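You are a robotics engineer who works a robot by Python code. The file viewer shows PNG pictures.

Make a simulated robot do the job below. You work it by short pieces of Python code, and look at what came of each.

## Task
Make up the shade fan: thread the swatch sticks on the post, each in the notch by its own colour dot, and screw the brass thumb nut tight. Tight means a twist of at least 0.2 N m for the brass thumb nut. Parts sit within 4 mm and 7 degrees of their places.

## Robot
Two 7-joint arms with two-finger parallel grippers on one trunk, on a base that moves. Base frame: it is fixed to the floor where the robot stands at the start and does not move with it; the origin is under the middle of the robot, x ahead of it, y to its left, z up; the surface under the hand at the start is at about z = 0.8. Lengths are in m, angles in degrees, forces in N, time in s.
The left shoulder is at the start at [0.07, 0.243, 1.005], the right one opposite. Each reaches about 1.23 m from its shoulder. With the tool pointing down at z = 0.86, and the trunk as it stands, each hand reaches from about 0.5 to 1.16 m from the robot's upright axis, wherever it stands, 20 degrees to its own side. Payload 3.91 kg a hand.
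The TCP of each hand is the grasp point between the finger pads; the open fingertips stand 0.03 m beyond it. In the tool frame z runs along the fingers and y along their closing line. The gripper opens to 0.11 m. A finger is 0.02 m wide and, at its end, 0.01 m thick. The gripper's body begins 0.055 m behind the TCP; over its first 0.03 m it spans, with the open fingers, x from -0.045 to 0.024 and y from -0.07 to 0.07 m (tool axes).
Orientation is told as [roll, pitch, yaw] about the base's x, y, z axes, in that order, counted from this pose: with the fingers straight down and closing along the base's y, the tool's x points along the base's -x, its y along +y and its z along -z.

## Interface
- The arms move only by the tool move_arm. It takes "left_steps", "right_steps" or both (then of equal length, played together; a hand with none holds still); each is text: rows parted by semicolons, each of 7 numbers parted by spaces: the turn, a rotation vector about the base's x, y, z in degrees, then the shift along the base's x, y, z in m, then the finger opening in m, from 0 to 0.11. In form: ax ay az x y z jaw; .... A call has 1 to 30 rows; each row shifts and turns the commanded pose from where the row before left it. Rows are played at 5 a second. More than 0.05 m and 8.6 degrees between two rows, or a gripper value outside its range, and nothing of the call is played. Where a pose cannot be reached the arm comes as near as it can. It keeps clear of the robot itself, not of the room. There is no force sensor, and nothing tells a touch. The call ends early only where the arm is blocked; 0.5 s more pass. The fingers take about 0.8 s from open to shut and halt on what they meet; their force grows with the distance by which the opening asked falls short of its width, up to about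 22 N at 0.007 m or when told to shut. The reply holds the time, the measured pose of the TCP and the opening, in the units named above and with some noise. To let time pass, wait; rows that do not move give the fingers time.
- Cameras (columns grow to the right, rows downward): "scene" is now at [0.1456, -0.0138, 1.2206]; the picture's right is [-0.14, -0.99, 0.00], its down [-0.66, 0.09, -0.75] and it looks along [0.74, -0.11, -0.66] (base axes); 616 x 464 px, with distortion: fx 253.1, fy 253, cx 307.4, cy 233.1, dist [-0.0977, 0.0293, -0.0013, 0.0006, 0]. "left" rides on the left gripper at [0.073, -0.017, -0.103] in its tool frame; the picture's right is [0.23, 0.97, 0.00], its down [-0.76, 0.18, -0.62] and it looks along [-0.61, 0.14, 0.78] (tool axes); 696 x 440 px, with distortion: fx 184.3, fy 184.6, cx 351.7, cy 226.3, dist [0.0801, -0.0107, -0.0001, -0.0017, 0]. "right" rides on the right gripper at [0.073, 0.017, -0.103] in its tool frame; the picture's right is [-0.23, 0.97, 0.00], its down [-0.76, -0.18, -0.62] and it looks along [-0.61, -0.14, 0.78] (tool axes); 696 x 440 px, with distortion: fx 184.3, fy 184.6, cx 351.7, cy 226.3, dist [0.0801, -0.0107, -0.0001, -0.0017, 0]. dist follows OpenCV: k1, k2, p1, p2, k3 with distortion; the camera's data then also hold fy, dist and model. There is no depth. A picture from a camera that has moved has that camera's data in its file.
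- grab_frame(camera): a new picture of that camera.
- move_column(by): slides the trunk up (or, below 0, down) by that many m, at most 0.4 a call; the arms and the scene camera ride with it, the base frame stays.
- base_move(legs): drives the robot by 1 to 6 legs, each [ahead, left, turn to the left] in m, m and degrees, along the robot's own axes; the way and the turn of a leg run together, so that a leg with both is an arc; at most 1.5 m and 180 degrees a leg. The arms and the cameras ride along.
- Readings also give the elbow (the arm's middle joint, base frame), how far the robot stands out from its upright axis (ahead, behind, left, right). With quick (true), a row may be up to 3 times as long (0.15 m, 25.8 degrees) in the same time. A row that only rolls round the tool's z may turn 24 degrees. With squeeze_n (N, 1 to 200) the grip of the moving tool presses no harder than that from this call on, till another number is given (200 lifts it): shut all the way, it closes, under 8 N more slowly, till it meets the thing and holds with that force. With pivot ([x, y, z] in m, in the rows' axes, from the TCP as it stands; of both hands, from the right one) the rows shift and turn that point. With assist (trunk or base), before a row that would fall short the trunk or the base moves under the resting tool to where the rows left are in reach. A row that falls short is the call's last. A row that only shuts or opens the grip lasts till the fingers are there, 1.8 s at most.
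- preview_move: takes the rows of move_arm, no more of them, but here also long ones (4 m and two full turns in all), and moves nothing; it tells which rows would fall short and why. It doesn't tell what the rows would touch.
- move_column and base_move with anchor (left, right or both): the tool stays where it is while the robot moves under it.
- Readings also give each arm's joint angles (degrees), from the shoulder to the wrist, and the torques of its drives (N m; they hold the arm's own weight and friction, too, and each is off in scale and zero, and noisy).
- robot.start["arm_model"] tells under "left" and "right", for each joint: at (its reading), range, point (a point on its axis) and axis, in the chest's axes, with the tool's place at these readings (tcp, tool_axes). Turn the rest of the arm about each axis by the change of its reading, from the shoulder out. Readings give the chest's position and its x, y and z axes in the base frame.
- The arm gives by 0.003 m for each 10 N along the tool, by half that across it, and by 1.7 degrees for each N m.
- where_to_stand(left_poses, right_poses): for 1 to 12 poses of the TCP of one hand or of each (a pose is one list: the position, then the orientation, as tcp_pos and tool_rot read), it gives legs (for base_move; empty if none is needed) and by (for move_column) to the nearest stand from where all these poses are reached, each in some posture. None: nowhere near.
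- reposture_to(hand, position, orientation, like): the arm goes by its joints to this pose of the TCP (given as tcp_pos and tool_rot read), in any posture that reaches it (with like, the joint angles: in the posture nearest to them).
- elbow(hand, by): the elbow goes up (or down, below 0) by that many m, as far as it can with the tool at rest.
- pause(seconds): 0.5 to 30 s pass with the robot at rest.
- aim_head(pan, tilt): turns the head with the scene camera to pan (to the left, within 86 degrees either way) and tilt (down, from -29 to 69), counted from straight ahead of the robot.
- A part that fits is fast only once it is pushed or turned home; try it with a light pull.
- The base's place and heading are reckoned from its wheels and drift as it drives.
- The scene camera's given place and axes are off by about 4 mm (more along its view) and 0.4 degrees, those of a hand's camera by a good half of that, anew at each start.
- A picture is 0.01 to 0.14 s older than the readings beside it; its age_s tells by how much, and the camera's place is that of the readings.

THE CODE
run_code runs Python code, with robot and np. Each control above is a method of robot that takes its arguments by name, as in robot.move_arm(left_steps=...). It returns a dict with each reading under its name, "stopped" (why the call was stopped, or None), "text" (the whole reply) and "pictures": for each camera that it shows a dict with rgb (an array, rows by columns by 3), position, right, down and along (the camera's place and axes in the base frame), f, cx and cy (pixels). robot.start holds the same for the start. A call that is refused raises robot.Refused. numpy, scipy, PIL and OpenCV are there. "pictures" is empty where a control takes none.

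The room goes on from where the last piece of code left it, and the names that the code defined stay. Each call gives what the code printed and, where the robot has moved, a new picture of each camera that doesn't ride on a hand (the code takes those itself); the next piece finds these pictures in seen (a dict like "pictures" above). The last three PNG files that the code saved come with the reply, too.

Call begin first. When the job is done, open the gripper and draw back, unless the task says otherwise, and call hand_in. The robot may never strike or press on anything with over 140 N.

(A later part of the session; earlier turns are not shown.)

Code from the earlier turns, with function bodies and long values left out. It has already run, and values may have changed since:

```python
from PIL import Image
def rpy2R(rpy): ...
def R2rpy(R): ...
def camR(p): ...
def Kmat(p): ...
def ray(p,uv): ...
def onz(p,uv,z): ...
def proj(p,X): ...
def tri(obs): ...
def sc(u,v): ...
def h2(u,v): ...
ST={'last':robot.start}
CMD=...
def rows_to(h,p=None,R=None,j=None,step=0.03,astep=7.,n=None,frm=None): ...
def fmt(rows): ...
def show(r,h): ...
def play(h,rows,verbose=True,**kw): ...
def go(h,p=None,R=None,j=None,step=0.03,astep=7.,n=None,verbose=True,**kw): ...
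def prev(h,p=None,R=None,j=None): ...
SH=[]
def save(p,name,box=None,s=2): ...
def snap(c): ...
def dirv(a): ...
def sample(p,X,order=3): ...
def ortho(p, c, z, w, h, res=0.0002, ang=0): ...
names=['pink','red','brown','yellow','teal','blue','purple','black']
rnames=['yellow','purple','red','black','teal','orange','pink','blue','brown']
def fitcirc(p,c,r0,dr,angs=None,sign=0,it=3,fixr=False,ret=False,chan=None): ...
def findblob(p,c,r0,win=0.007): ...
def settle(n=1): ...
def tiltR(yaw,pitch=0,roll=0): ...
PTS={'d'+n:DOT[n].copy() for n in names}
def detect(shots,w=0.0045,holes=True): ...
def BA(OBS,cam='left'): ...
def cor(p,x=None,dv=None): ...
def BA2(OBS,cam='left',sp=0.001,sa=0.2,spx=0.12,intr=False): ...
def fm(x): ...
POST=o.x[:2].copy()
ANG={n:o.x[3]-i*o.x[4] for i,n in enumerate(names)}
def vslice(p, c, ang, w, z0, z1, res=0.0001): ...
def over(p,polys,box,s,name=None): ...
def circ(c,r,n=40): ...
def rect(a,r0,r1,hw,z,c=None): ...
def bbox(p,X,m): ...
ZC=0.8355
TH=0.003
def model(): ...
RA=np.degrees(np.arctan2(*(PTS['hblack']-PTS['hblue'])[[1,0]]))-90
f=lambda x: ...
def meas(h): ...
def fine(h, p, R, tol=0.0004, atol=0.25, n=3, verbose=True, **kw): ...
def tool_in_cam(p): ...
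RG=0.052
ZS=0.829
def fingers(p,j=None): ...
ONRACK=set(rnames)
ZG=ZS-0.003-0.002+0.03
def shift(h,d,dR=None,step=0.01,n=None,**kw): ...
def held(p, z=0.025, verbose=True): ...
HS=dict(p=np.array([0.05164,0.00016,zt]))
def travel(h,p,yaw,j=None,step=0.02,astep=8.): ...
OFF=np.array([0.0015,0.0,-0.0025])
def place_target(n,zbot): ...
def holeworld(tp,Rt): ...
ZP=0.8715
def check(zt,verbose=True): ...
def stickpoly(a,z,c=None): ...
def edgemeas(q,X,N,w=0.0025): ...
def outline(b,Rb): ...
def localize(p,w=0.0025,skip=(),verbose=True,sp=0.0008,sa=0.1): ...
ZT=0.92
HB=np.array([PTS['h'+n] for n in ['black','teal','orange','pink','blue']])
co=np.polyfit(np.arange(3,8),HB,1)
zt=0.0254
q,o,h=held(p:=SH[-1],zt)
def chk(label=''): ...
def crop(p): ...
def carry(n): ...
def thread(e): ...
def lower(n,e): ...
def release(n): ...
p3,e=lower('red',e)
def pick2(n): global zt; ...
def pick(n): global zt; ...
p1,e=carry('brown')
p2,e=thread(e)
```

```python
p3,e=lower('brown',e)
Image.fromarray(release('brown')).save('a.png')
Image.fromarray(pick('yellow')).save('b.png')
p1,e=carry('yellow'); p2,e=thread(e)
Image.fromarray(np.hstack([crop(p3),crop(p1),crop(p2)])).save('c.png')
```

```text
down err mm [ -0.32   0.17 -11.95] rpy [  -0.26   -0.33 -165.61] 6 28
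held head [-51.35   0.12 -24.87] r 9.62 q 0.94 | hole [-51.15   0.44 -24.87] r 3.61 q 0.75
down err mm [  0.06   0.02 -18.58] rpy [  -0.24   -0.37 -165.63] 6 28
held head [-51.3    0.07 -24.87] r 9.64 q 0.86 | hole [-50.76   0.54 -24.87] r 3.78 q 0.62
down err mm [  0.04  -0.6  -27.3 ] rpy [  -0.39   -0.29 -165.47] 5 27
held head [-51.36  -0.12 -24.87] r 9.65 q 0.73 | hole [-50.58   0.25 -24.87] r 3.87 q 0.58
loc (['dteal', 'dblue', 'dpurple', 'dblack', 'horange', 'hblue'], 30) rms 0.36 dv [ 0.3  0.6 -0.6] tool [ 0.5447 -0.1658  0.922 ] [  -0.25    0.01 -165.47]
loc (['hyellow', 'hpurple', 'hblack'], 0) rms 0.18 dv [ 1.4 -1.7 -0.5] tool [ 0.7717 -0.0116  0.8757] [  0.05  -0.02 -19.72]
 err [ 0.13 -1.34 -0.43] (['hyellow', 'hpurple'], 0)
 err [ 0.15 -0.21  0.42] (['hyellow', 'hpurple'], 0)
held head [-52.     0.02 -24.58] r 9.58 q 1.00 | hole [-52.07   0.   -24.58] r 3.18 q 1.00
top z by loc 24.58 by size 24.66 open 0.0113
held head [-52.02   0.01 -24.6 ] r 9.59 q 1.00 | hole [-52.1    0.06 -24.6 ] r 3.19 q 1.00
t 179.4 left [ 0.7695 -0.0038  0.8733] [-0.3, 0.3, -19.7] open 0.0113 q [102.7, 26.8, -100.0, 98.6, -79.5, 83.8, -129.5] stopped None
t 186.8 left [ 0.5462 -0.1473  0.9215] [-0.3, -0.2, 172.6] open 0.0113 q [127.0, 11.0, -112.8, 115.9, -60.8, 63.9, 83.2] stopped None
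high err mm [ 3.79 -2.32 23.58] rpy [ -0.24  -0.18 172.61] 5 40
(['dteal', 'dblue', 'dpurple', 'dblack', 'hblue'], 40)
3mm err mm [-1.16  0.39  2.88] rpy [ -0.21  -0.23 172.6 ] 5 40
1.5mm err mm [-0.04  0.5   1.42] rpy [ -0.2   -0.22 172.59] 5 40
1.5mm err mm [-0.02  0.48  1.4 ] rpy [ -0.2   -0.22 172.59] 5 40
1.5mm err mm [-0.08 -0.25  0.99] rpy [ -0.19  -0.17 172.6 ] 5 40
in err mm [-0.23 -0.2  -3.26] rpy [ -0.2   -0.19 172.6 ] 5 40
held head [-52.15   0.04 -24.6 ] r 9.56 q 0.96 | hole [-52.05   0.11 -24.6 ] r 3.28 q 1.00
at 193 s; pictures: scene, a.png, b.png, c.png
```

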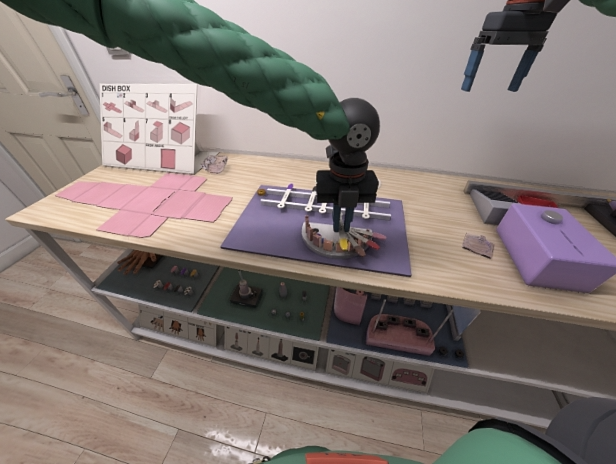

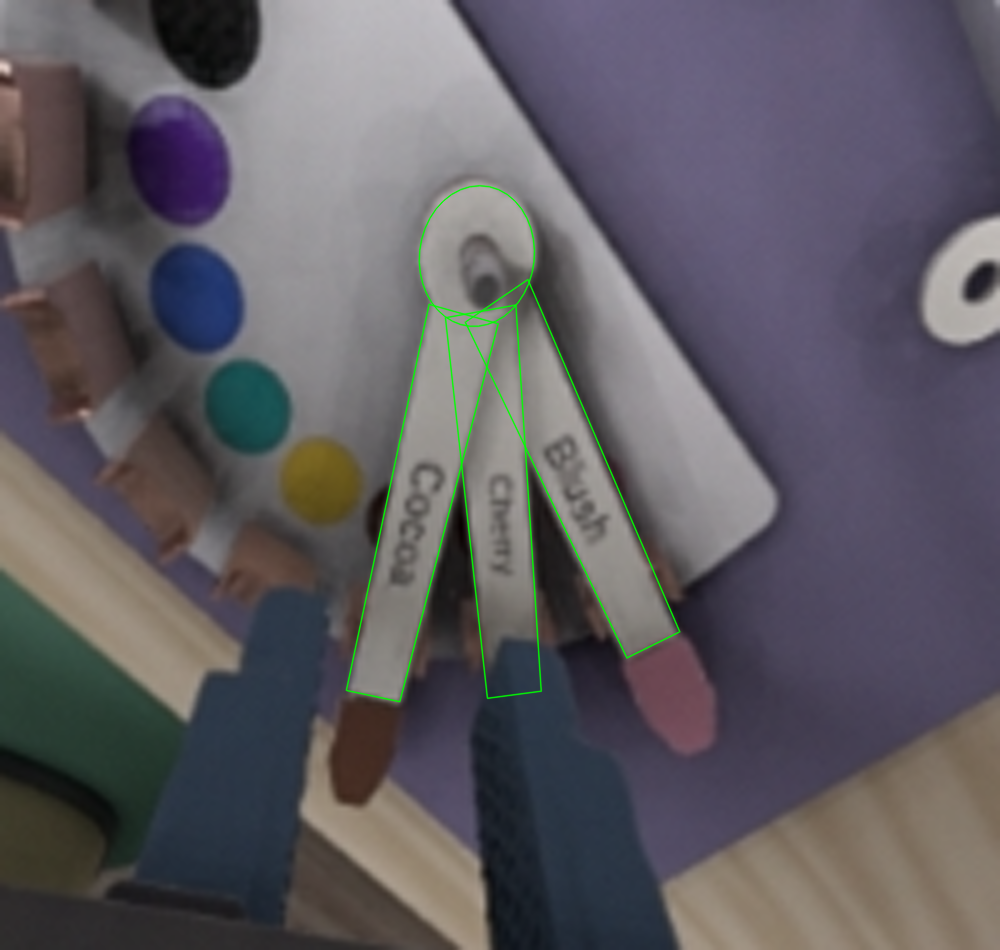

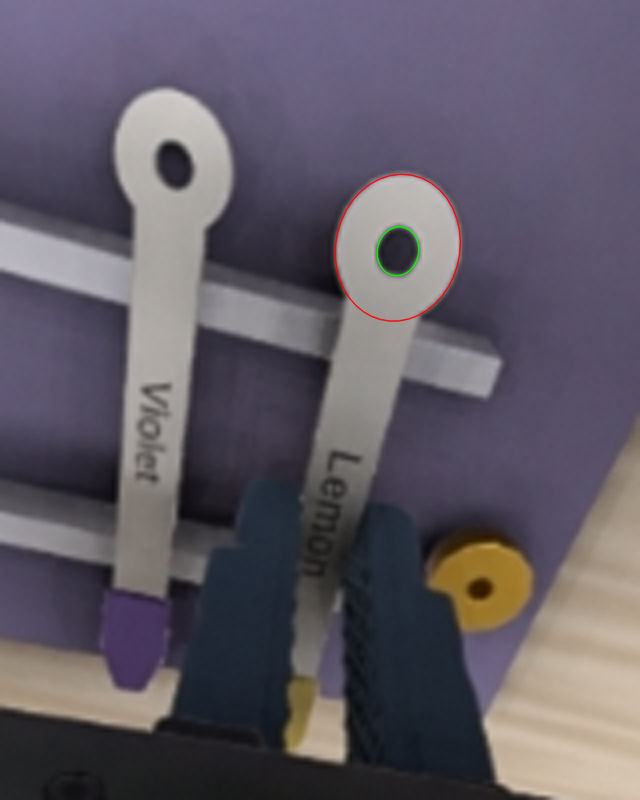

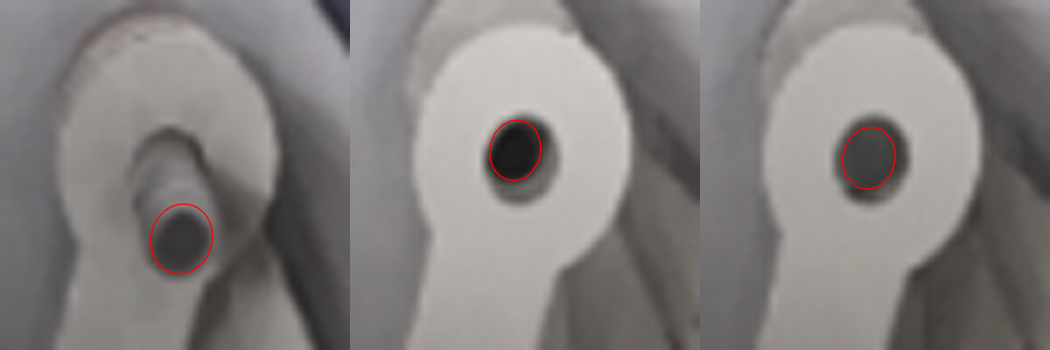

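```python
p3,e=lower('yellow',e)
Image.fromarray(release('yellow')).save('a.png')
Image.fromarray(pick('teal')).save('b.png')
p1,e=carry('teal'); p2,e=thread(e)
Image.fromarray(np.hstack([crop(p3),crop(p1),crop(p2)])).save('c.png')
```

```text
down err mm [ -0.59  -0.29 -12.95] rpy [ -0.25   0.03 172.58] 5 40
held head [-52.17   0.02 -24.6 ] r 9.57 q 1.00 | hole [-52.14   0.35 -24.6 ] r 3.74 q 0.73
down err mm [  0.18   0.02 -24.63] rpy [ -0.26  -0.23 172.59] 4 39
held head [-51.61   0.56 -24.6 ] r 9.78 q 0.86 | hole [-50.26   1.81 -24.6 ] r 4.65 q 0.57
loc (['dteal', 'dblue', 'dpurple', 'dblack', 'hblue'], 40) rms 0.34 dv [-0.  -0.2  0. ] tool [ 0.5427 -0.1466  0.9222] [ -0.35  -0.32 172.61]
loc (['hblack', 'hteal', 'horange', 'hblue'], 9) rms 0.25 dv [-0.2 -0.3 -0.4] tool [ 0.719  -0.1528  0.8751] [ -0.09   0.31 -19.87]
 err [-0.33 -0.1   0.1 ] (['hblack', 'hteal', 'horange'], 5)
held head [-52.27   0.12 -24.9 ] r 9.62 q 1.00 | hole [-52.36   0.15 -24.9 ] r 3.17 q 1.00
top z by loc 24.90 by size 24.46 open 0.0112
held head [-52.3    0.12 -24.79] r 9.61 q 1.00 | hole [-52.37   0.18 -24.79] r 3.22 q 1.00
t 213.6 left [ 0.7184 -0.1476  0.8732] [-0.2, 0.3, -19.9] open 0.0111 q [101.4, 14.5, -97.0, 96.4, -79.6, 84.4, -119.2] stopped None
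t 220.5 left [ 0.5503 -0.1273  0.9213] [-0.4, -0.2, 150.6] open 0.0111 q [123.4, 14.5, -109.7, 117.2, -64.6, 68.0, 62.5] stopped None
high err mm [ 1.04 -1.5  22.78] rpy [ -0.42  -0.22 150.46] 3 40
(['dblue', 'dpurple', 'dblack'], 40)
3mm err mm [-0.19 -0.13  2.96] rpy [ -0.43  -0.2  150.46] 3 40
1.5mm err mm [0.   0.16 1.36] rpy [ -0.49  -0.19 150.44] 3 40
in err mm [ 0.44 -0.16 -3.78] rpy [ -0.46  -0.22 150.44] 3 40
held head [-52.43   0.15 -24.79] r 9.59 q 0.98 | hole [-52.34   0.23 -24.79] r 3.29 q 1.00
at 225 s; pictures: scene, a.png, b.png, c.png
```

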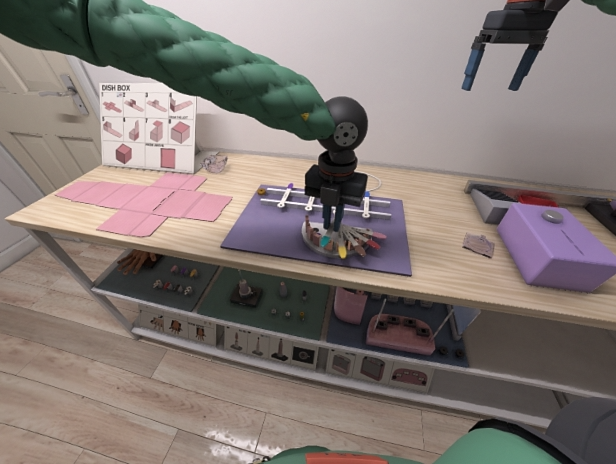

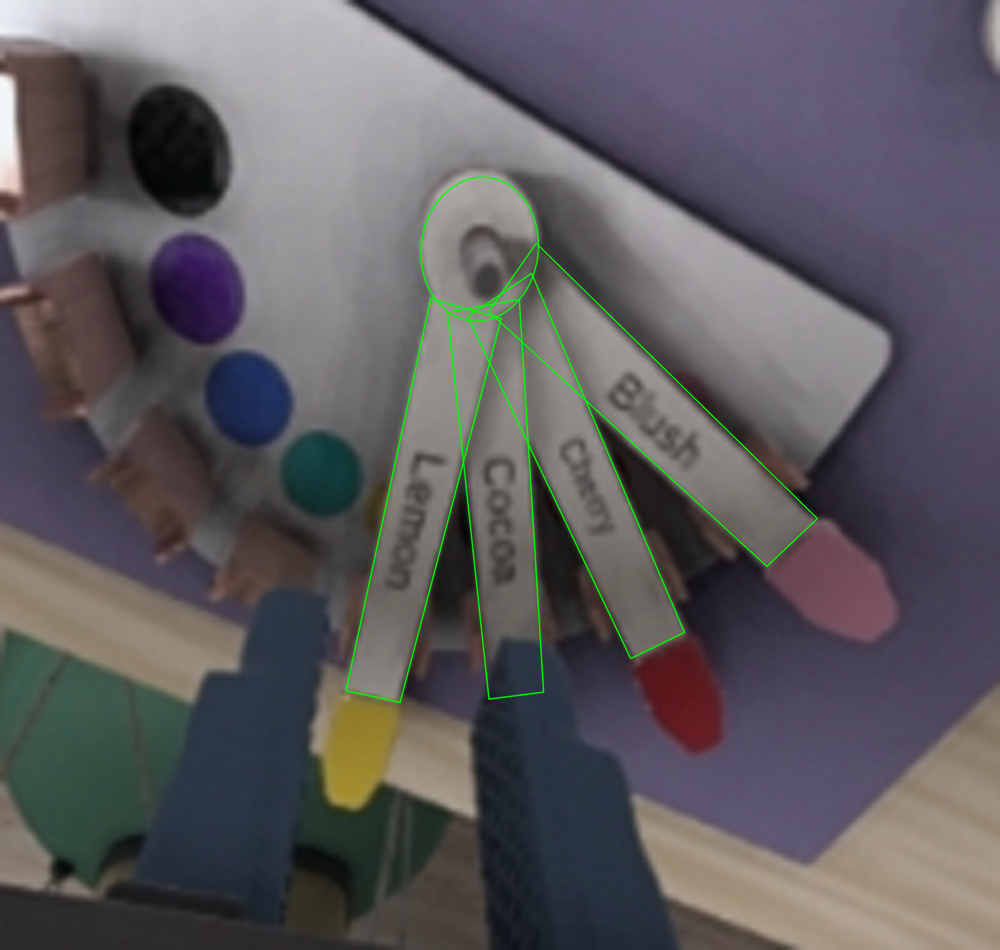

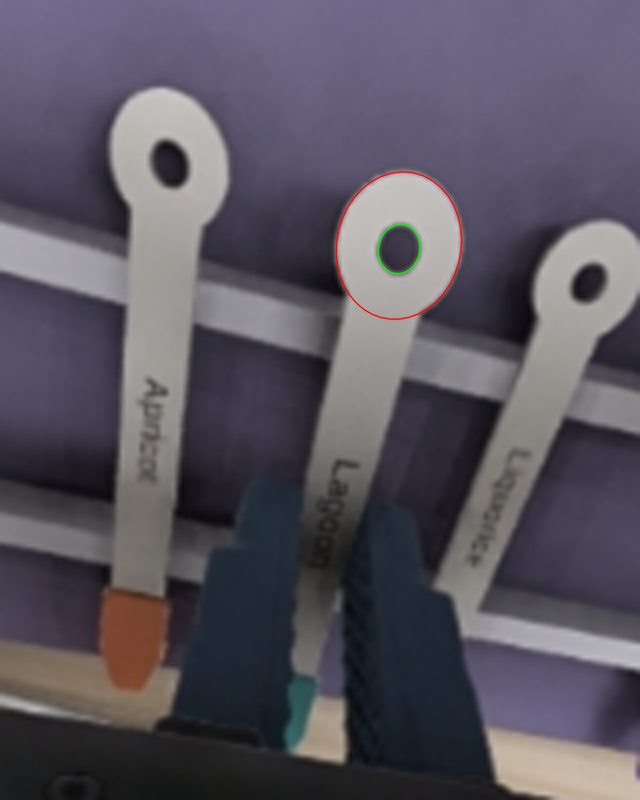

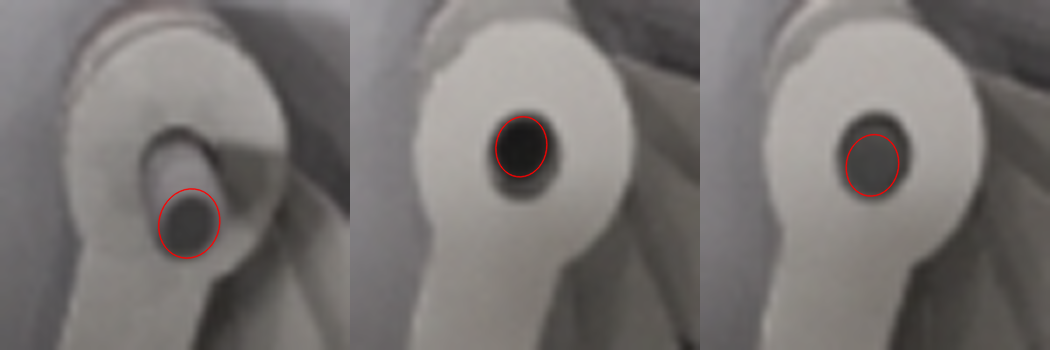

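```python
ims=[]
zend=ZC+4*TH+(0.027-zt)+0.0008-ZP; print(zend)
for z in [-0.009,-0.014,-0.018,zend]:
    shift('left',np.r_[0,0,z]-e*[0.5,0.5,1],step=0.002); p,tp,Rt,e=chk('down'); q,o,h=held(p,zt); ims.append(crop(p))
Image.fromarray(np.hstack(ims)).save('a.png')
```

```text
-0.020988403554119794
down err mm [-0.03  0.22 -8.55] rpy [ -0.42  -0.16 150.46] 3 40
held head [-52.44   0.15 -24.79] r 9.59 q 1.00 | hole [-52.48   0.37 -24.79] r 3.53 q 0.82
down err mm [  0.01   0.16 -13.5 ] rpy [ -0.5   -0.11 150.42] 3 40
held head [-52.42   0.13 -24.79] r 9.60 q 0.96 | hole [-52.02   0.69 -24.79] r 3.92 q 0.62
down err mm [ -0.13   0.46 -18.93] rpy [ -0.43  -0.21 150.43] 3 40
held head [-52.4    0.14 -24.79] r 9.59 q 0.84 | hole [-51.82   1.42 -24.79] r 4.57 q 0.57
down err mm [ -0.64   0.   -20.66] rpy [ -0.52  -0.15 150.49] 3 40
held head [-52.42   0.1  -24.79] r 9.59 q 0.94 | hole [-52.06   1.52 -24.79] r 4.79 q 0.62
at 230 s; pictures: scene, a.png
```

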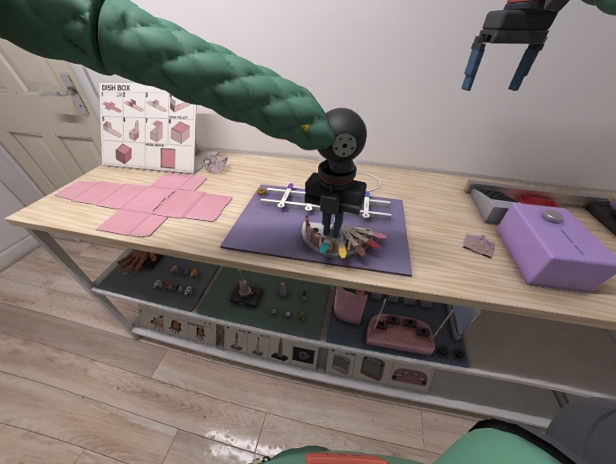

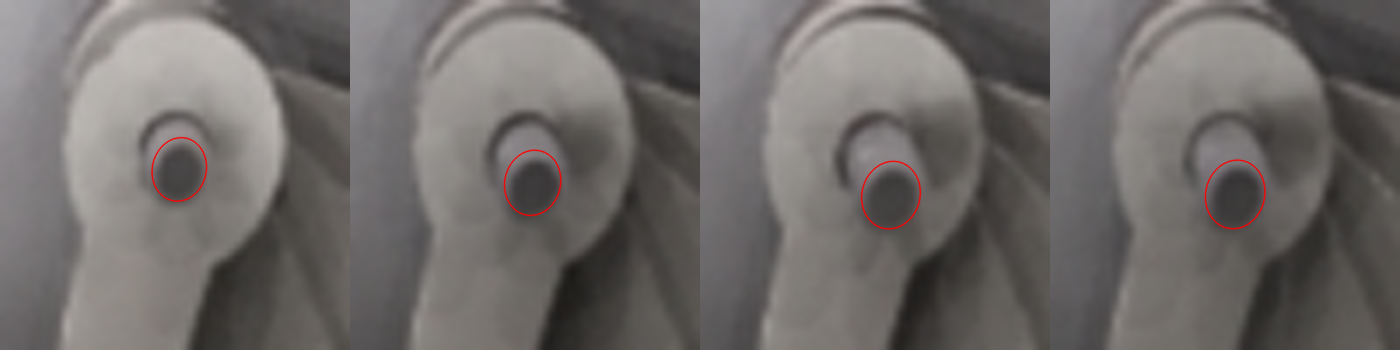

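```python
Image.fromarray(release('teal')).save('a.png')
def sideview(yaw,pitch=40,dist=0.05,z=0.925):
    # tool pitched so that the camera trails low; looks along yaw
    R=tiltR(yaw,-pitch); pos=np.r_[POST-dist*dirv(yaw),z]
    rows,new=rows_to('left',pos,R,None,0.05,8.5)
    t=robot.preview_move(left_steps=fmt(rows))['text']; print(t)
    if 'every row' not in t: return None
    go('left',pos,R,0.08,astep=6); settle(2)
    p=snap('left'); localize(p); return p
back=dict(CMD['left'])
p=sideview(150,40,0.045,0.915)
if p:
    q=cor(p); v=POST-q['position'][:2]; a=np.degrees(np.arctan2(v[1],v[0])); print(q['position'],np.degrees(np.arctan2(np.linalg.norm(v),q['position'][2]-0.85)))
    vv=v/np.linalg.norm(v)
    Image.fromarray(np.hstack([vslice(q,POST-0.0096*vv,a-90,0.05,0.815,0.89),vslice(q,POST,a-90,0.05,0.815,0.89)])).save('b.png')
    save(p,'c.png',(200,100,500,260),4.5)
```

```text
loc (['dblue', 'dpurple', 'dblack'], 40) rms 0.34 dv [-0.  -0.3 -0.2] tool [ 0.5488 -0.1277  0.9226] [ -0.23  -0.25 150.55]
every row is in reach
t 236.5 left [ 0.6317 -0.1768  0.9187] [-0.2, -40.4, 150.3] open 0.0797 q [111.7, 2.2, -110.3, 85.6, -37.9, 102.3, 45.1] stopped None
no features
[ 0.7456 -0.2257  0.9554] 57.89167727075836
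at 237 s; pictures: scene, a.png, b.png, c.png
```

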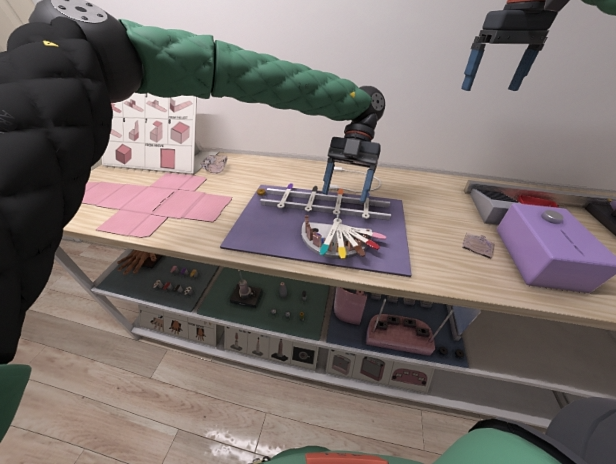

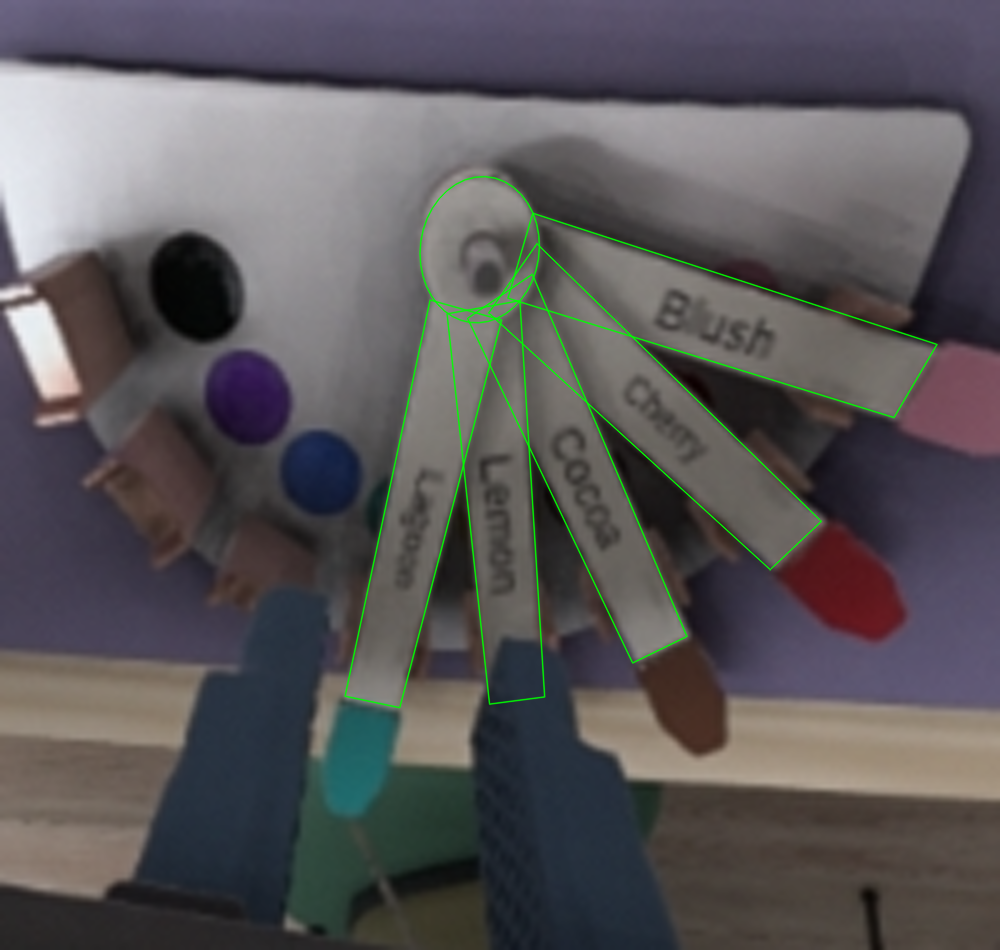

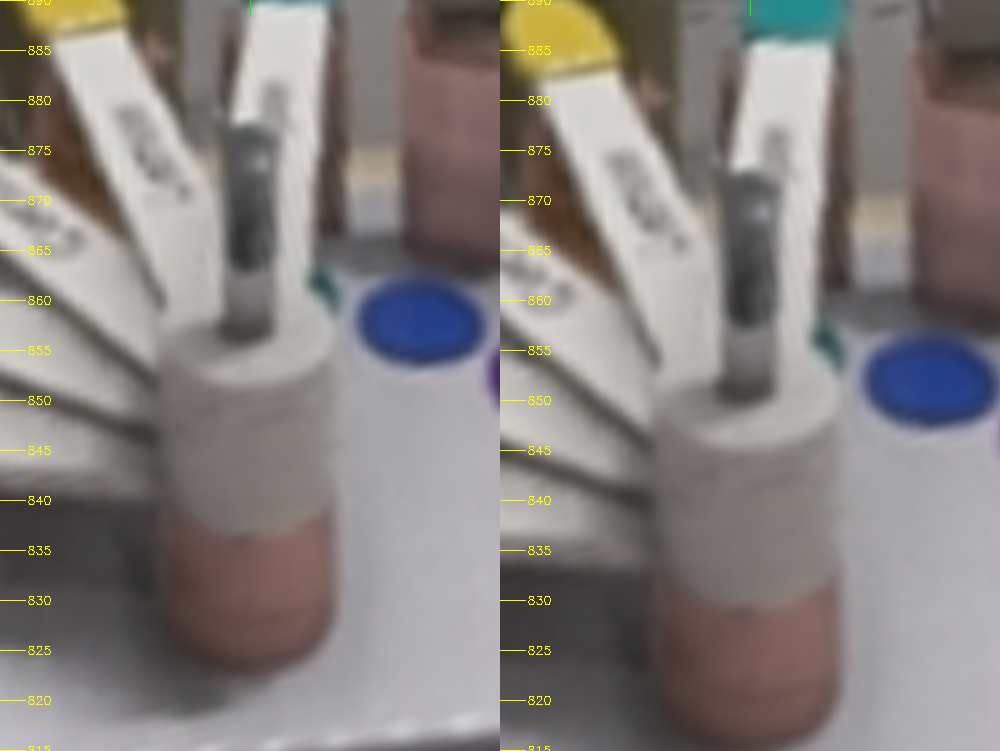

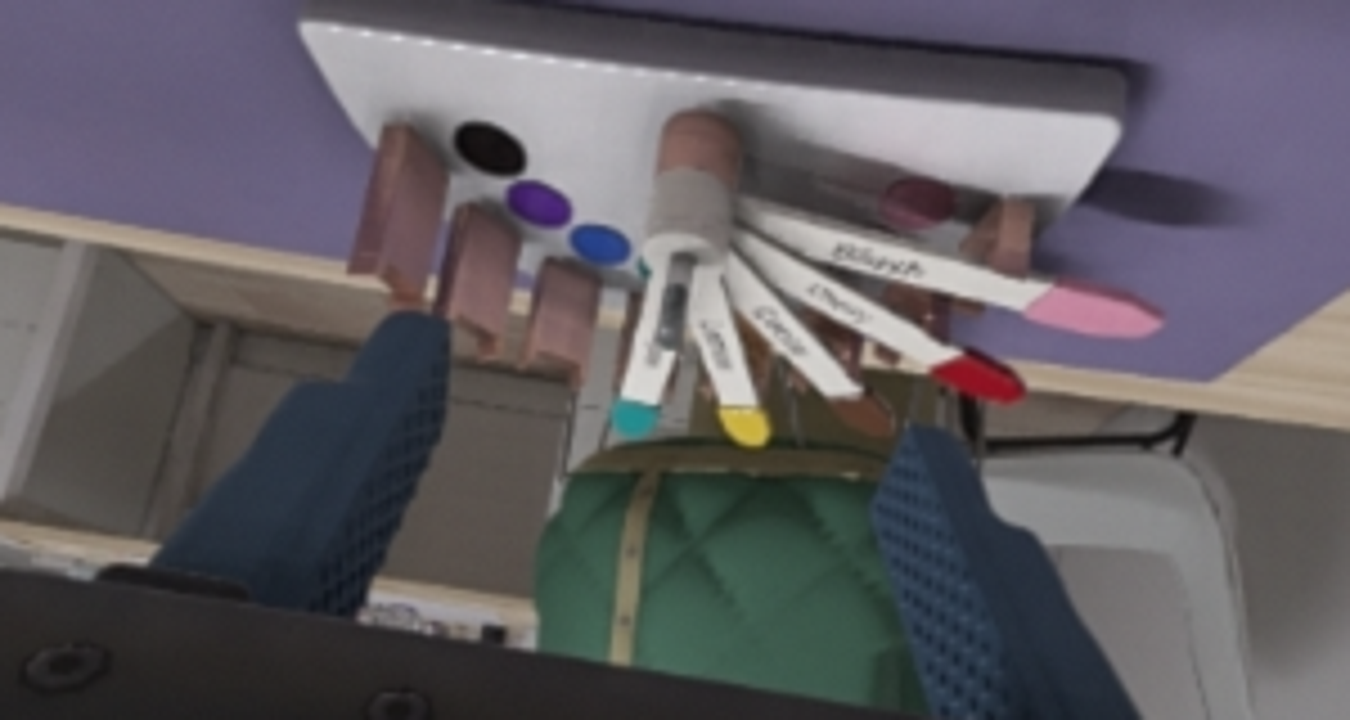

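```python
go('left',back['p'],back['R'],0.026,astep=6,verbose=False)
def lower(n,e):
    i=names.index(n); zend=ZC+i*0.00305+(0.027-zt)+0.0008-ZP
    k=max(1,int(np.ceil((e[2]-zend)/0.006)))
    for z in np.linspace(e[2],zend,k+1)[1:]:
        shift('left',np.r_[0,0,z]-e*[0.5,0.5,1],step=0.002); p,tp,Rt,e=chk('down'); q,o,h=held(p,zt,False); print('   head',np.round(o[0][:2]*1000,2),round(o[1]*1000,2))
        assert np.linalg.norm(e[:2])<0.0015
    return p,e
Image.fromarray(pick('blue')).save('b.png')
p1,e=carry('blue'); p2,e=thread(e)
Image.fromarray(np.hstack([crop(p1),crop(p2)])).save('c.png')
```

```text
loc (['horange', 'hblue'], 15) rms 0.13 dv [-0.2  0.  -0.5] tool [ 0.6801 -0.2579  0.8754] [ -0.19   0.08 -19.77]
 err [-0.1  -0.11 -0.2 ] (['horange', 'hblue'], 13)
held head [-52.22   0.02 -25.2 ] r 9.60 q 1.00 | hole [-52.28   0.1  -25.2 ] r 3.19 q 1.00
top z by loc 25.20 by size 25.12 open 0.0114
held head [-52.24   0.05 -25.18] r 9.59 q 1.00 | hole [-52.29   0.11 -25.18] r 3.23 q 1.00
t 253.1 left [ 0.6787 -0.2543  0.8752] [0.0, -0.1, -19.8] open 0.0114 q [101.3, 4.1, -96.2, 91.7, -79.4, 84.1, -113.4] stopped None
t 260.1 left [ 0.5614 -0.1132  0.9223] [-0.3, -0.2, 128.4] open 0.0113 q [120.2, 17.4, -106.9, 117.0, -67.1, 71.9, 40.1] stopped None
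high err mm [ 1.04 -0.75 23.27] rpy [ -0.25  -0.26 128.39] 3 40
(['dpurple', 'dblack', 'hblack'], 40)
3mm err mm [0.23 0.11 2.84] rpy [ -0.31  -0.23 128.36] 3 40
1.5mm err mm [-0.83 -0.49  1.38] rpy [ -0.33  -0.18 128.36] 3 40
1.5mm err mm [ 0.29 -0.34  2.08] rpy [ -0.3   -0.14 128.34] 3 40
1.5mm err mm [ 0.43 -0.12  1.66] rpy [ -0.3   -0.15 128.34] 3 40
1.5mm err mm [-0.29  0.3   1.12] rpy [ -0.27  -0.15 128.37] 3 40
1.5mm err mm [-0.3   0.3   1.14] rpy [ -0.27  -0.16 128.38] 3 40
in err mm [-0.11  0.1  -4.38] rpy [ -0.35  -0.06 128.35] 3 40
held head [-52.39   0.06 -25.18] r 9.60 q 0.94 | hole [-52.36   0.17 -25.18] r 3.37 q 0.93
at 268 s; pictures: scene, b.png, c.png
```

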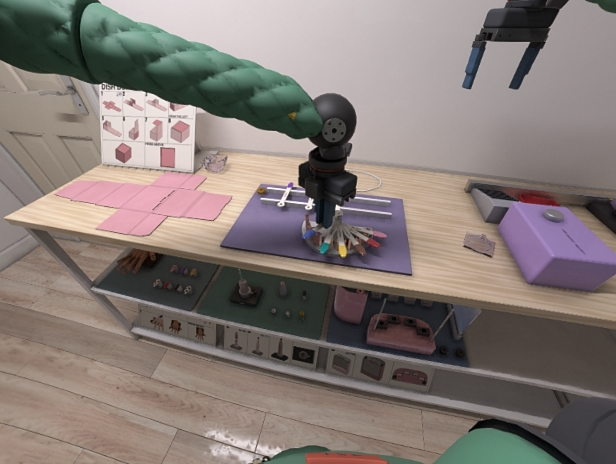

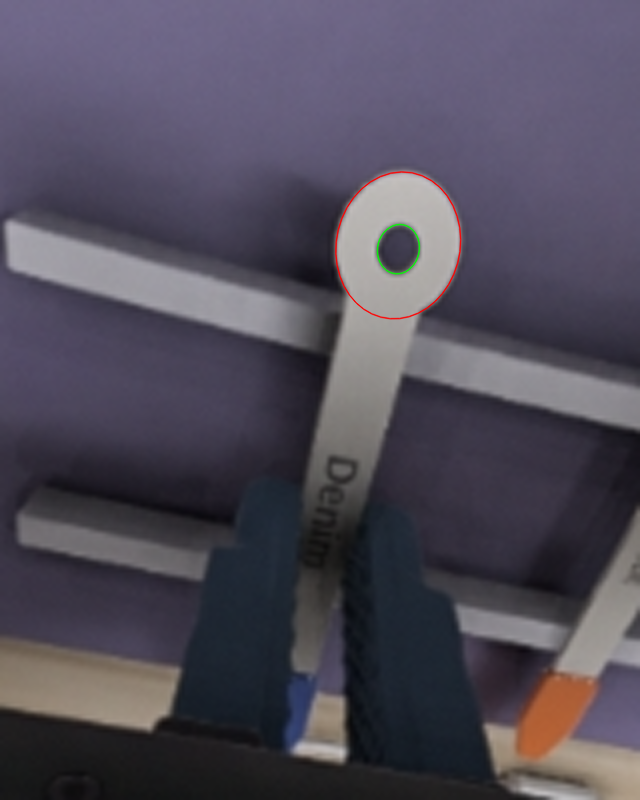

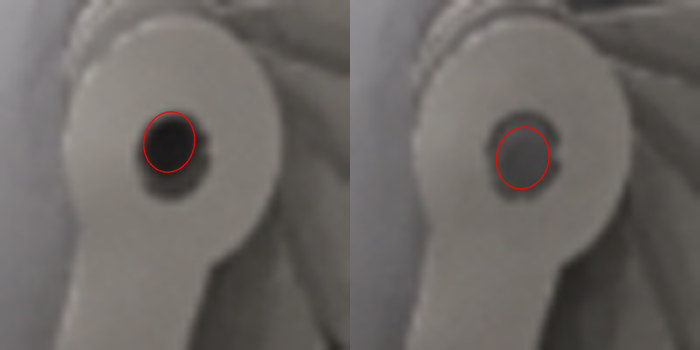

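```python
p3,e=lower('blue',e)
Image.fromarray(release('blue')).save('a.png')
Image.fromarray(pick('purple')).save('b.png')
p1,e=carry('purple')
Image.fromarray(np.hstack([crop(p3),crop(p1)])).save('c.png')
```

```text
down err mm [-0.71  0.27 -8.63] rpy [ -0.33  -0.11 128.35] 3 40
   head [-52.36   0.  ] 9.64
down err mm [  0.28   0.23 -12.71] rpy [ -0.39  -0.17 128.33] 3 40
   head [-54.05  -0.62] 9.59
down err mm [  0.5   -0.17 -17.13] rpy [ -0.35   0.09 128.38] 3 40
   head [-52.82   0.3 ] 10.16
loc (['dpurple', 'dblack', 'hblack'], 40) rms 0.35 dv [0.  0.1 0.6] tool [ 0.5611 -0.1132  0.9234] [ -0.25  -0.06 128.37]
loc (['hpurple', 'hblack'], 0) rms 0.13 dv [ 0.4 -0.9  0.6] tool [ 0.7571 -0.0456  0.8757] [  0.02  -0.02 -19.49]
 err [-0.21 -0.47  0.31] (['hpurple', 'hblack'], 0)
held head [-52.21   0.06 -24.69] r 9.58 q 1.00 | hole [-52.28   0.08 -24.69] r 3.19 q 1.00
top z by loc 24.69 by size 24.80 open 0.0114
held head [-52.22   0.07 -24.72] r 9.59 q 1.00 | hole [-52.32   0.11 -24.72] r 3.18 q 1.00
t 289.5 left [ 0.7573 -0.0409  0.8727] [-0.2, -0.1, -19.8] open 0.0113 q [101.2, 24.2, -97.5, 98.6, -80.7, 85.1, -126.5] stopped None
t 294.9 left [ 0.5806 -0.1034  0.9212] [-0.1, -0.2, 106.7] open 0.0113 q [116.8, 19.1, -104.5, 115.8, -69.5, 75.0, 17.5] stopped None
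high err mm [ 1.08 -2.23 22.86] rpy [  0.01  -0.23 106.59] 3 33
(['dblack', 'hblack', 'horange'], 33)
3mm err mm [ 0.63 -0.68  3.18] rpy [ -0.1   -0.24 106.79] 3 30
1.5mm err mm [-0.3  -0.05  1.06] rpy [ -0.13  -0.2  106.81] 3 29
at 298 s; pictures: scene, a.png, b.png, c.png
```

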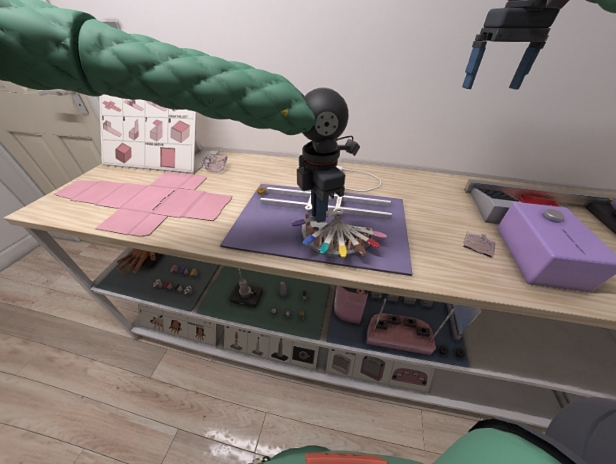

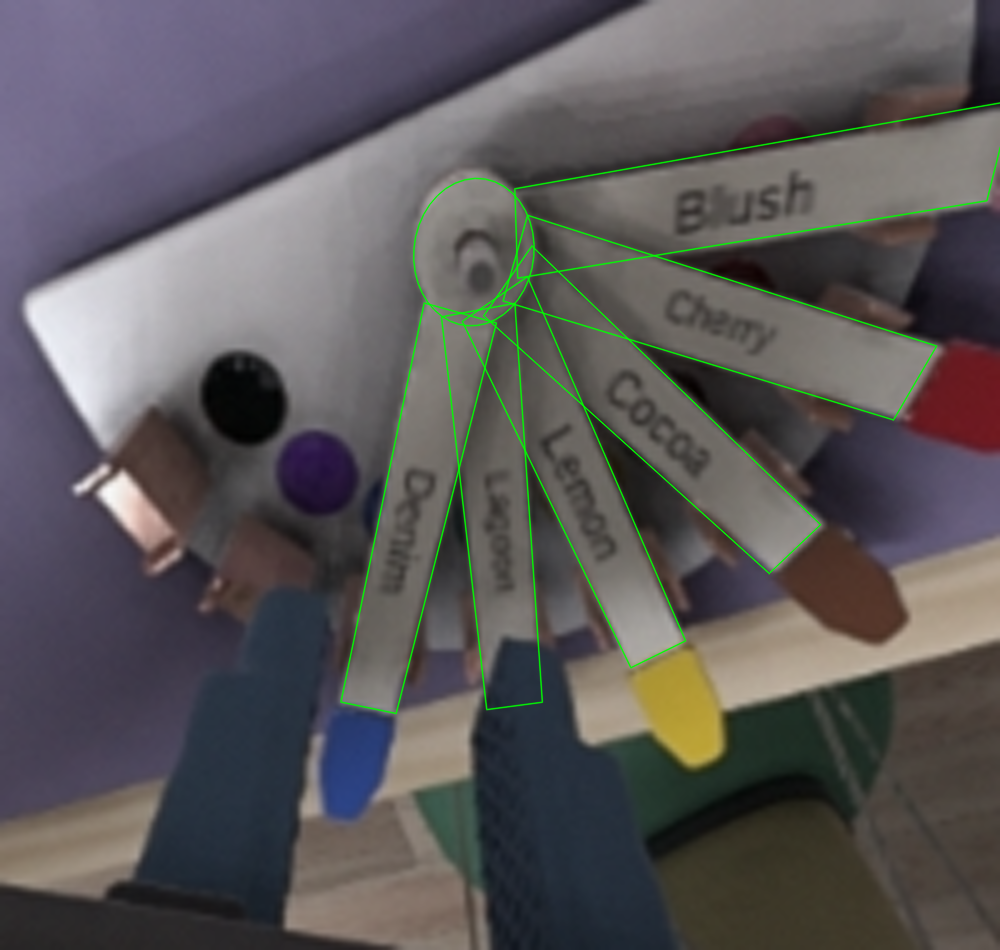

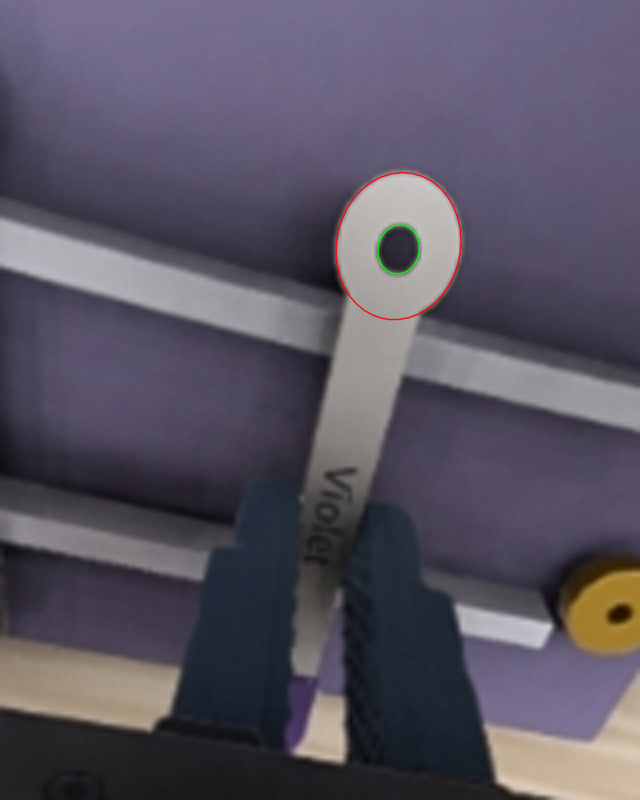

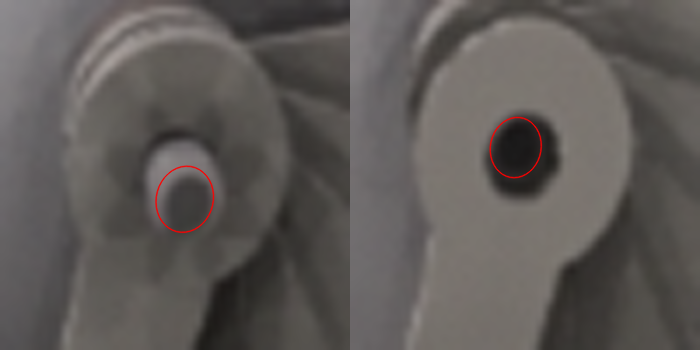

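```python
shift('left',[0,0,0.022],step=0.008)
back=dict(CMD['left'])
def sideview(yaw,pitch=40,dist=0.05,z=0.925,lat=0.0,j=None):
    R=tiltR(yaw,-pitch); pos=np.r_[POST-dist*dirv(yaw)+lat*dirv(yaw+90),z]
    rows,new=rows_to('left',pos,R,None,0.05,8.5)
    t=robot.preview_move(left_steps=fmt(rows))['text']; print(t)
    if 'every row' not in t: return None
    go('left',pos,R,j,astep=6); settle(2)
    p=snap('left'); localize(p); return p
def slices(p,name,z0=0.815,z1=0.89,r=0.0096):
    q=cor(p); v=POST-q['position'][:2]; a=np.degrees(np.arctan2(v[1],v[0])); print(q['position'],np.degrees(np.arctan2(np.linalg.norm(v),q['position'][2]-0.85)))
    vv=v/np.linalg.norm(v)
    Image.fromarray(np.hstack([vslice(q,POST-r*vv,a-90,0.05,z0,z1),vslice(q,POST,a-90,0.05,z0,z1)])).save(name)
shift('left',[0,0,0.025],step=0.012)
go('left',np.r_[POST-0.045*dirv(150)-0.035*dirv(240),0.945],tiltR(150,0),verbose=False)
p=sideview(150,40,0.045,0.922,-0.035)
slices(p,'a.png'); save(p,'b.png',(200,100,500,260),4.5)
```

```text
every row is in reach
t 304.7 left [ 0.6501 -0.1477  0.9261] [-0.3, -40.3, 149.9] open 0.0113 q [112.5, 4.5, -110.9, 85.8, -38.7, 103.8, 42.9] stopped None
no features
[ 0.7644 -0.1975  0.9617] 57.594156846062226
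at 306 s; pictures: scene, a.png, b.png
```

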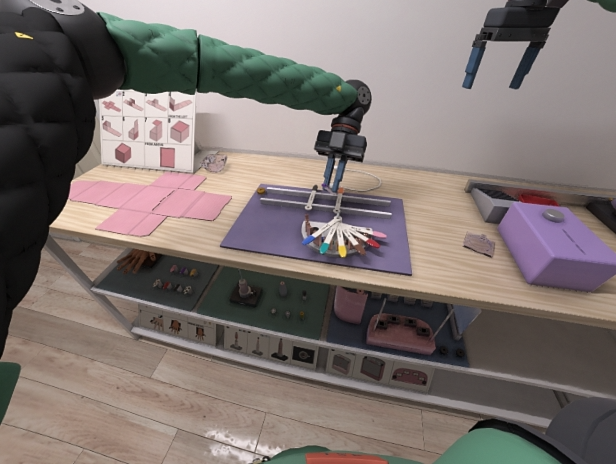

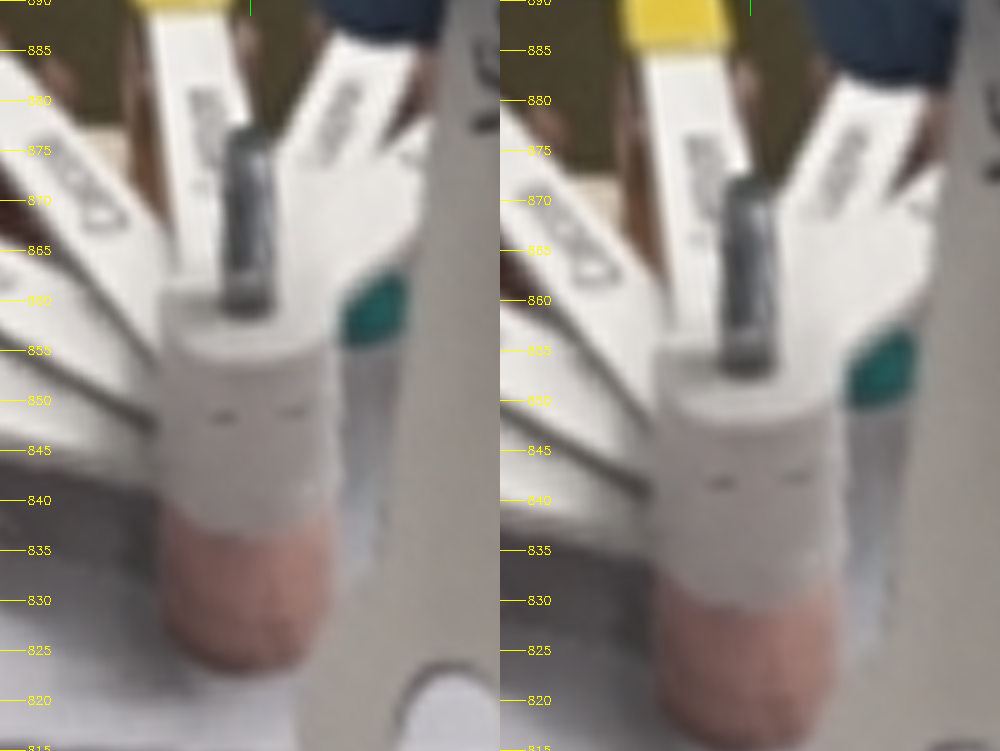

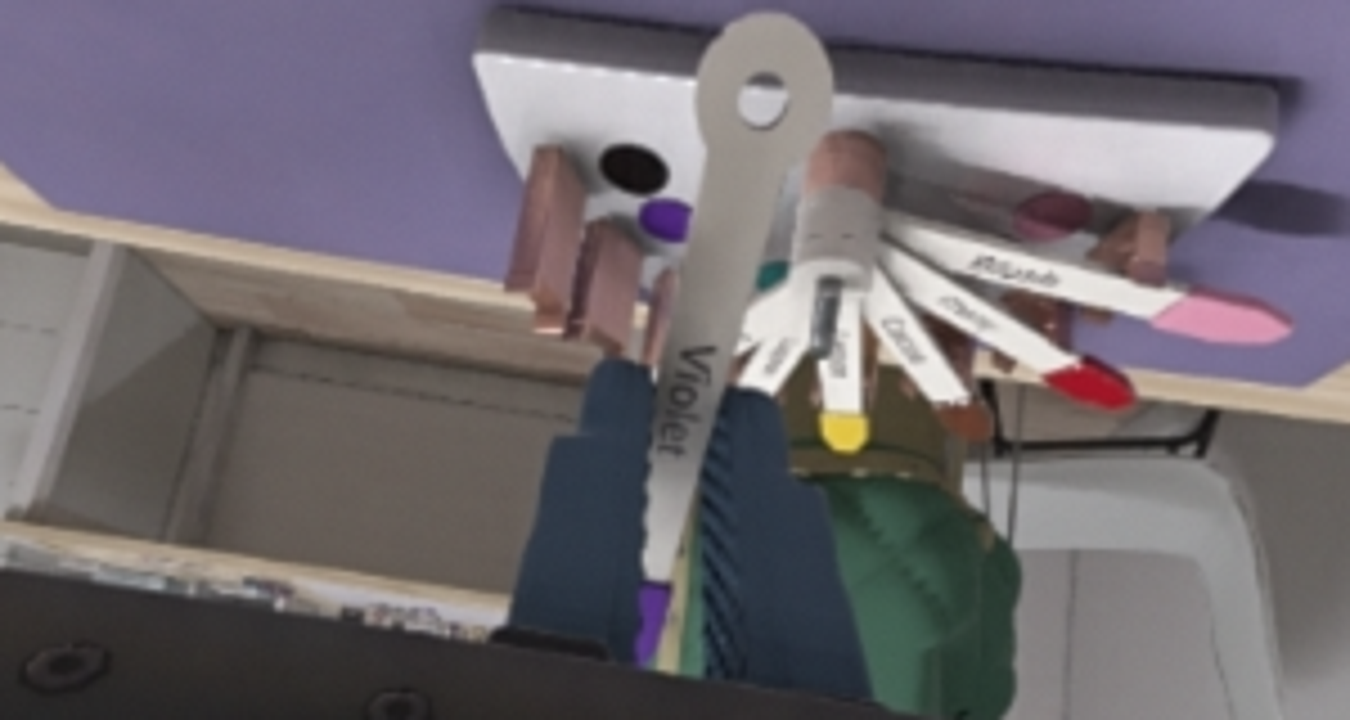

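```python
go('left',np.r_[CMD['left']['p'][:2],0.94],tiltR(150,0),astep=6,verbose=False)
go('left',np.r_[back['p'][:2],0.93],back['R'],verbose=False); settle()
p=snap('left'); q,o,h=held(p,zt); print(HS)
p1,e=carry('purple'); p2,e=thread(e)
Image.fromarray(np.hstack([crop(p1),crop(p2)])).save('c.png')
```

```text
held head [-52.54   0.04 -24.72] r 9.59 q 0.88 | hole [-52.28   0.11 -24.72] r 3.31 q 1.00
{'p': array([0.0522, 0.0001, 0.0247]), 'h': array([-0.0523,  0.0001, -0.0247])}
t 311.5 left [ 0.5806 -0.1031  0.9228] [-0.2, -0.5, 106.6] open 0.0113 q [117.7, 18.8, -105.1, 115.6, -68.7, 74.6, 17.0] stopped None
high err mm [ 1.   -2.25 23.47] rpy [ -0.17  -0.36 106.57] 3 33
(['dblack', 'hblack', 'horange'], 33)
3mm err mm [ 0.16 -0.75  3.03] rpy [ -0.15  -0.34 106.58] 3 30
1.5mm err mm [-0.61 -0.09  1.05] rpy [ -0.19  -0.28 106.59] 3 29
1.5mm err mm [ 0.57 -0.06  1.73] rpy [ -0.13  -0.34 106.6 ] 3 29
1.5mm err mm [-0.47 -0.44  1.72] rpy [ -0.22  -0.34 106.61] 3 29
1.5mm err mm [-0.35 -0.19  1.28] rpy [ -0.21  -0.34 106.61] 3 29
1.5mm err mm [-0.17  0.06  1.91] rpy [ -0.21  -0.34 106.59] 3 29
in err mm [ 0.26  0.11 -4.28] rpy [ -0.15  -0.38 106.61] 3 29
held head [-52.44   0.06 -24.72] r 9.56 q 0.98 | hole [-52.34   0.04 -24.72] r 3.40 q 1.00
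at 320 s; pictures: scene, c.png
```

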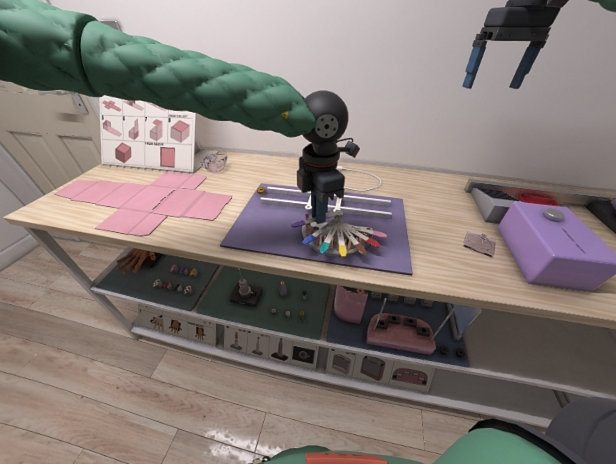

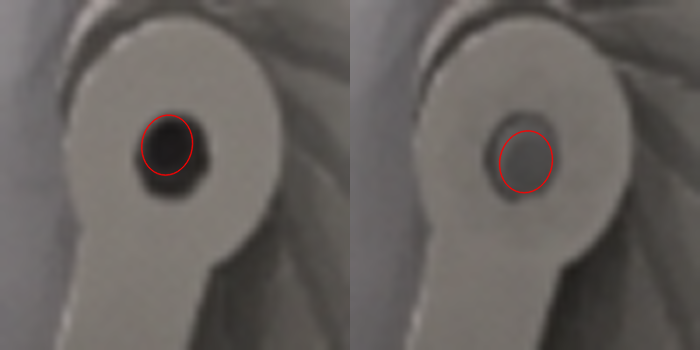

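```python
def lower(n,e):
    i=names.index(n); zend=ZC+i*0.00303+(0.027-zt)+0.0008-ZP
    k=max(1,int(np.ceil((e[2]-zend)/0.004)))
    for z in np.linspace(e[2],zend,k+1)[1:]:
        for m in range(2):
            if np.linalg.norm(e[:2])<0.0005: break
            shift('left',-e*[0.6,0.6,0]); p,tp,Rt,e=chk(' side')
        shift('left',np.r_[0,0,z]-e*[0.4,0.4,1],step=0.002); p,tp,Rt,e=chk('down'); q,o,h=held(p,zt,False); print('   head',np.round(o[0][:2]*1000,2),round(o[1]*1000,2))
        assert np.linalg.norm(e[:2])<0.0015
    return p,e
p3,e=lower('purple',e)
Image.fromarray(release('purple')).save('a.png')
Image.fromarray(pick('black')).save('b.png')
p1,e=carry('black')
Image.fromarray(np.hstack([crop(p3),crop(p1)])).save('c.png')
```

```text
down err mm [ 0.35  0.49 -6.91] rpy [ -0.16  -0.29 106.57] 3 29
   head [-52.36   0.06] 9.62
 side err mm [ 0.35 -0.24 -7.27] rpy [ -0.17  -0.28 106.6 ] 3 29
down err mm [ -0.21   0.51 -11.81] rpy [ -0.12  -0.34 106.6 ] 3 28
   head [-52.41   0.07] 9.58
 side err mm [ -0.23  -0.29 -12.23] rpy [ -0.15  -0.39 106.61] 3 28
down err mm [ -0.05   0.14 -14.4 ] rpy [ -0.17  -0.32 106.62] 3 28
   head [-52.28   0.04] 9.62
loc (['dblack', 'hblack', 'horange'], 31) rms 0.45 dv [0.9 0.4 1.2] tool [ 0.5791 -0.1031  0.9225] [  0.09  -0.08 106.59]
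loc (['hblack', 'horange'], 0) rms 0.11 dv [-0.8  0.5  0.7] tool [ 0.7305 -0.1167  0.8751] [ -0.14  -0.14 -19.71]
 err [-0.36  0.06 -0.43] (['hblack', 'horange'], 0)
held head [-51.2    0.17 -25.43] r 9.64 q 1.00 | hole [-51.26   0.14 -25.43] r 3.15 q 1.00
top z by loc 25.43 by size 24.82 open 0.0114
held head [-51.23   0.16 -25.28] r 9.62 q 1.00 | hole [-51.31   0.19 -25.28] r 3.21 q 1.00
t 341.5 left [ 0.732  -0.1119  0.8744] [0.0, 0.1, -19.7] open 0.0114 q [101.8, 17.8, -97.2, 97.4, -79.7, 84.9, -121.2] stopped None
t 346.8 left [ 0.5994 -0.1049  0.9214] [0.1, -0.2, 84.4] open 0.0113 q [114.9, 19.5, -102.9, 113.6, -70.4, 77.3, -6.2] stopped None
high err mm [-0.26 -2.62 22.83] rpy [ 0.01 -0.27 84.58] 1 28
(['horange'], 28)
3mm err mm [0.03 0.09 2.94] rpy [ 0.04 -0.24 84.55] 1 27
1.5mm err mm [ 0.06 -0.69  1.34] rpy [ 0.01 -0.33 84.55] 1 27
1.5mm err mm [0.33 0.61 1.06] rpy [-0.02 -0.2  84.53] 1 25
1.5mm err mm [-0.25 -0.39  1.85] rpy [-0.04 -0.22 84.51] 1 27
1.5mm err mm [0.11 0.2  1.92] rpy [-0.05 -0.23 84.53] 1 26
at 353 s; pictures: scene, a.png, b.png, c.png
```

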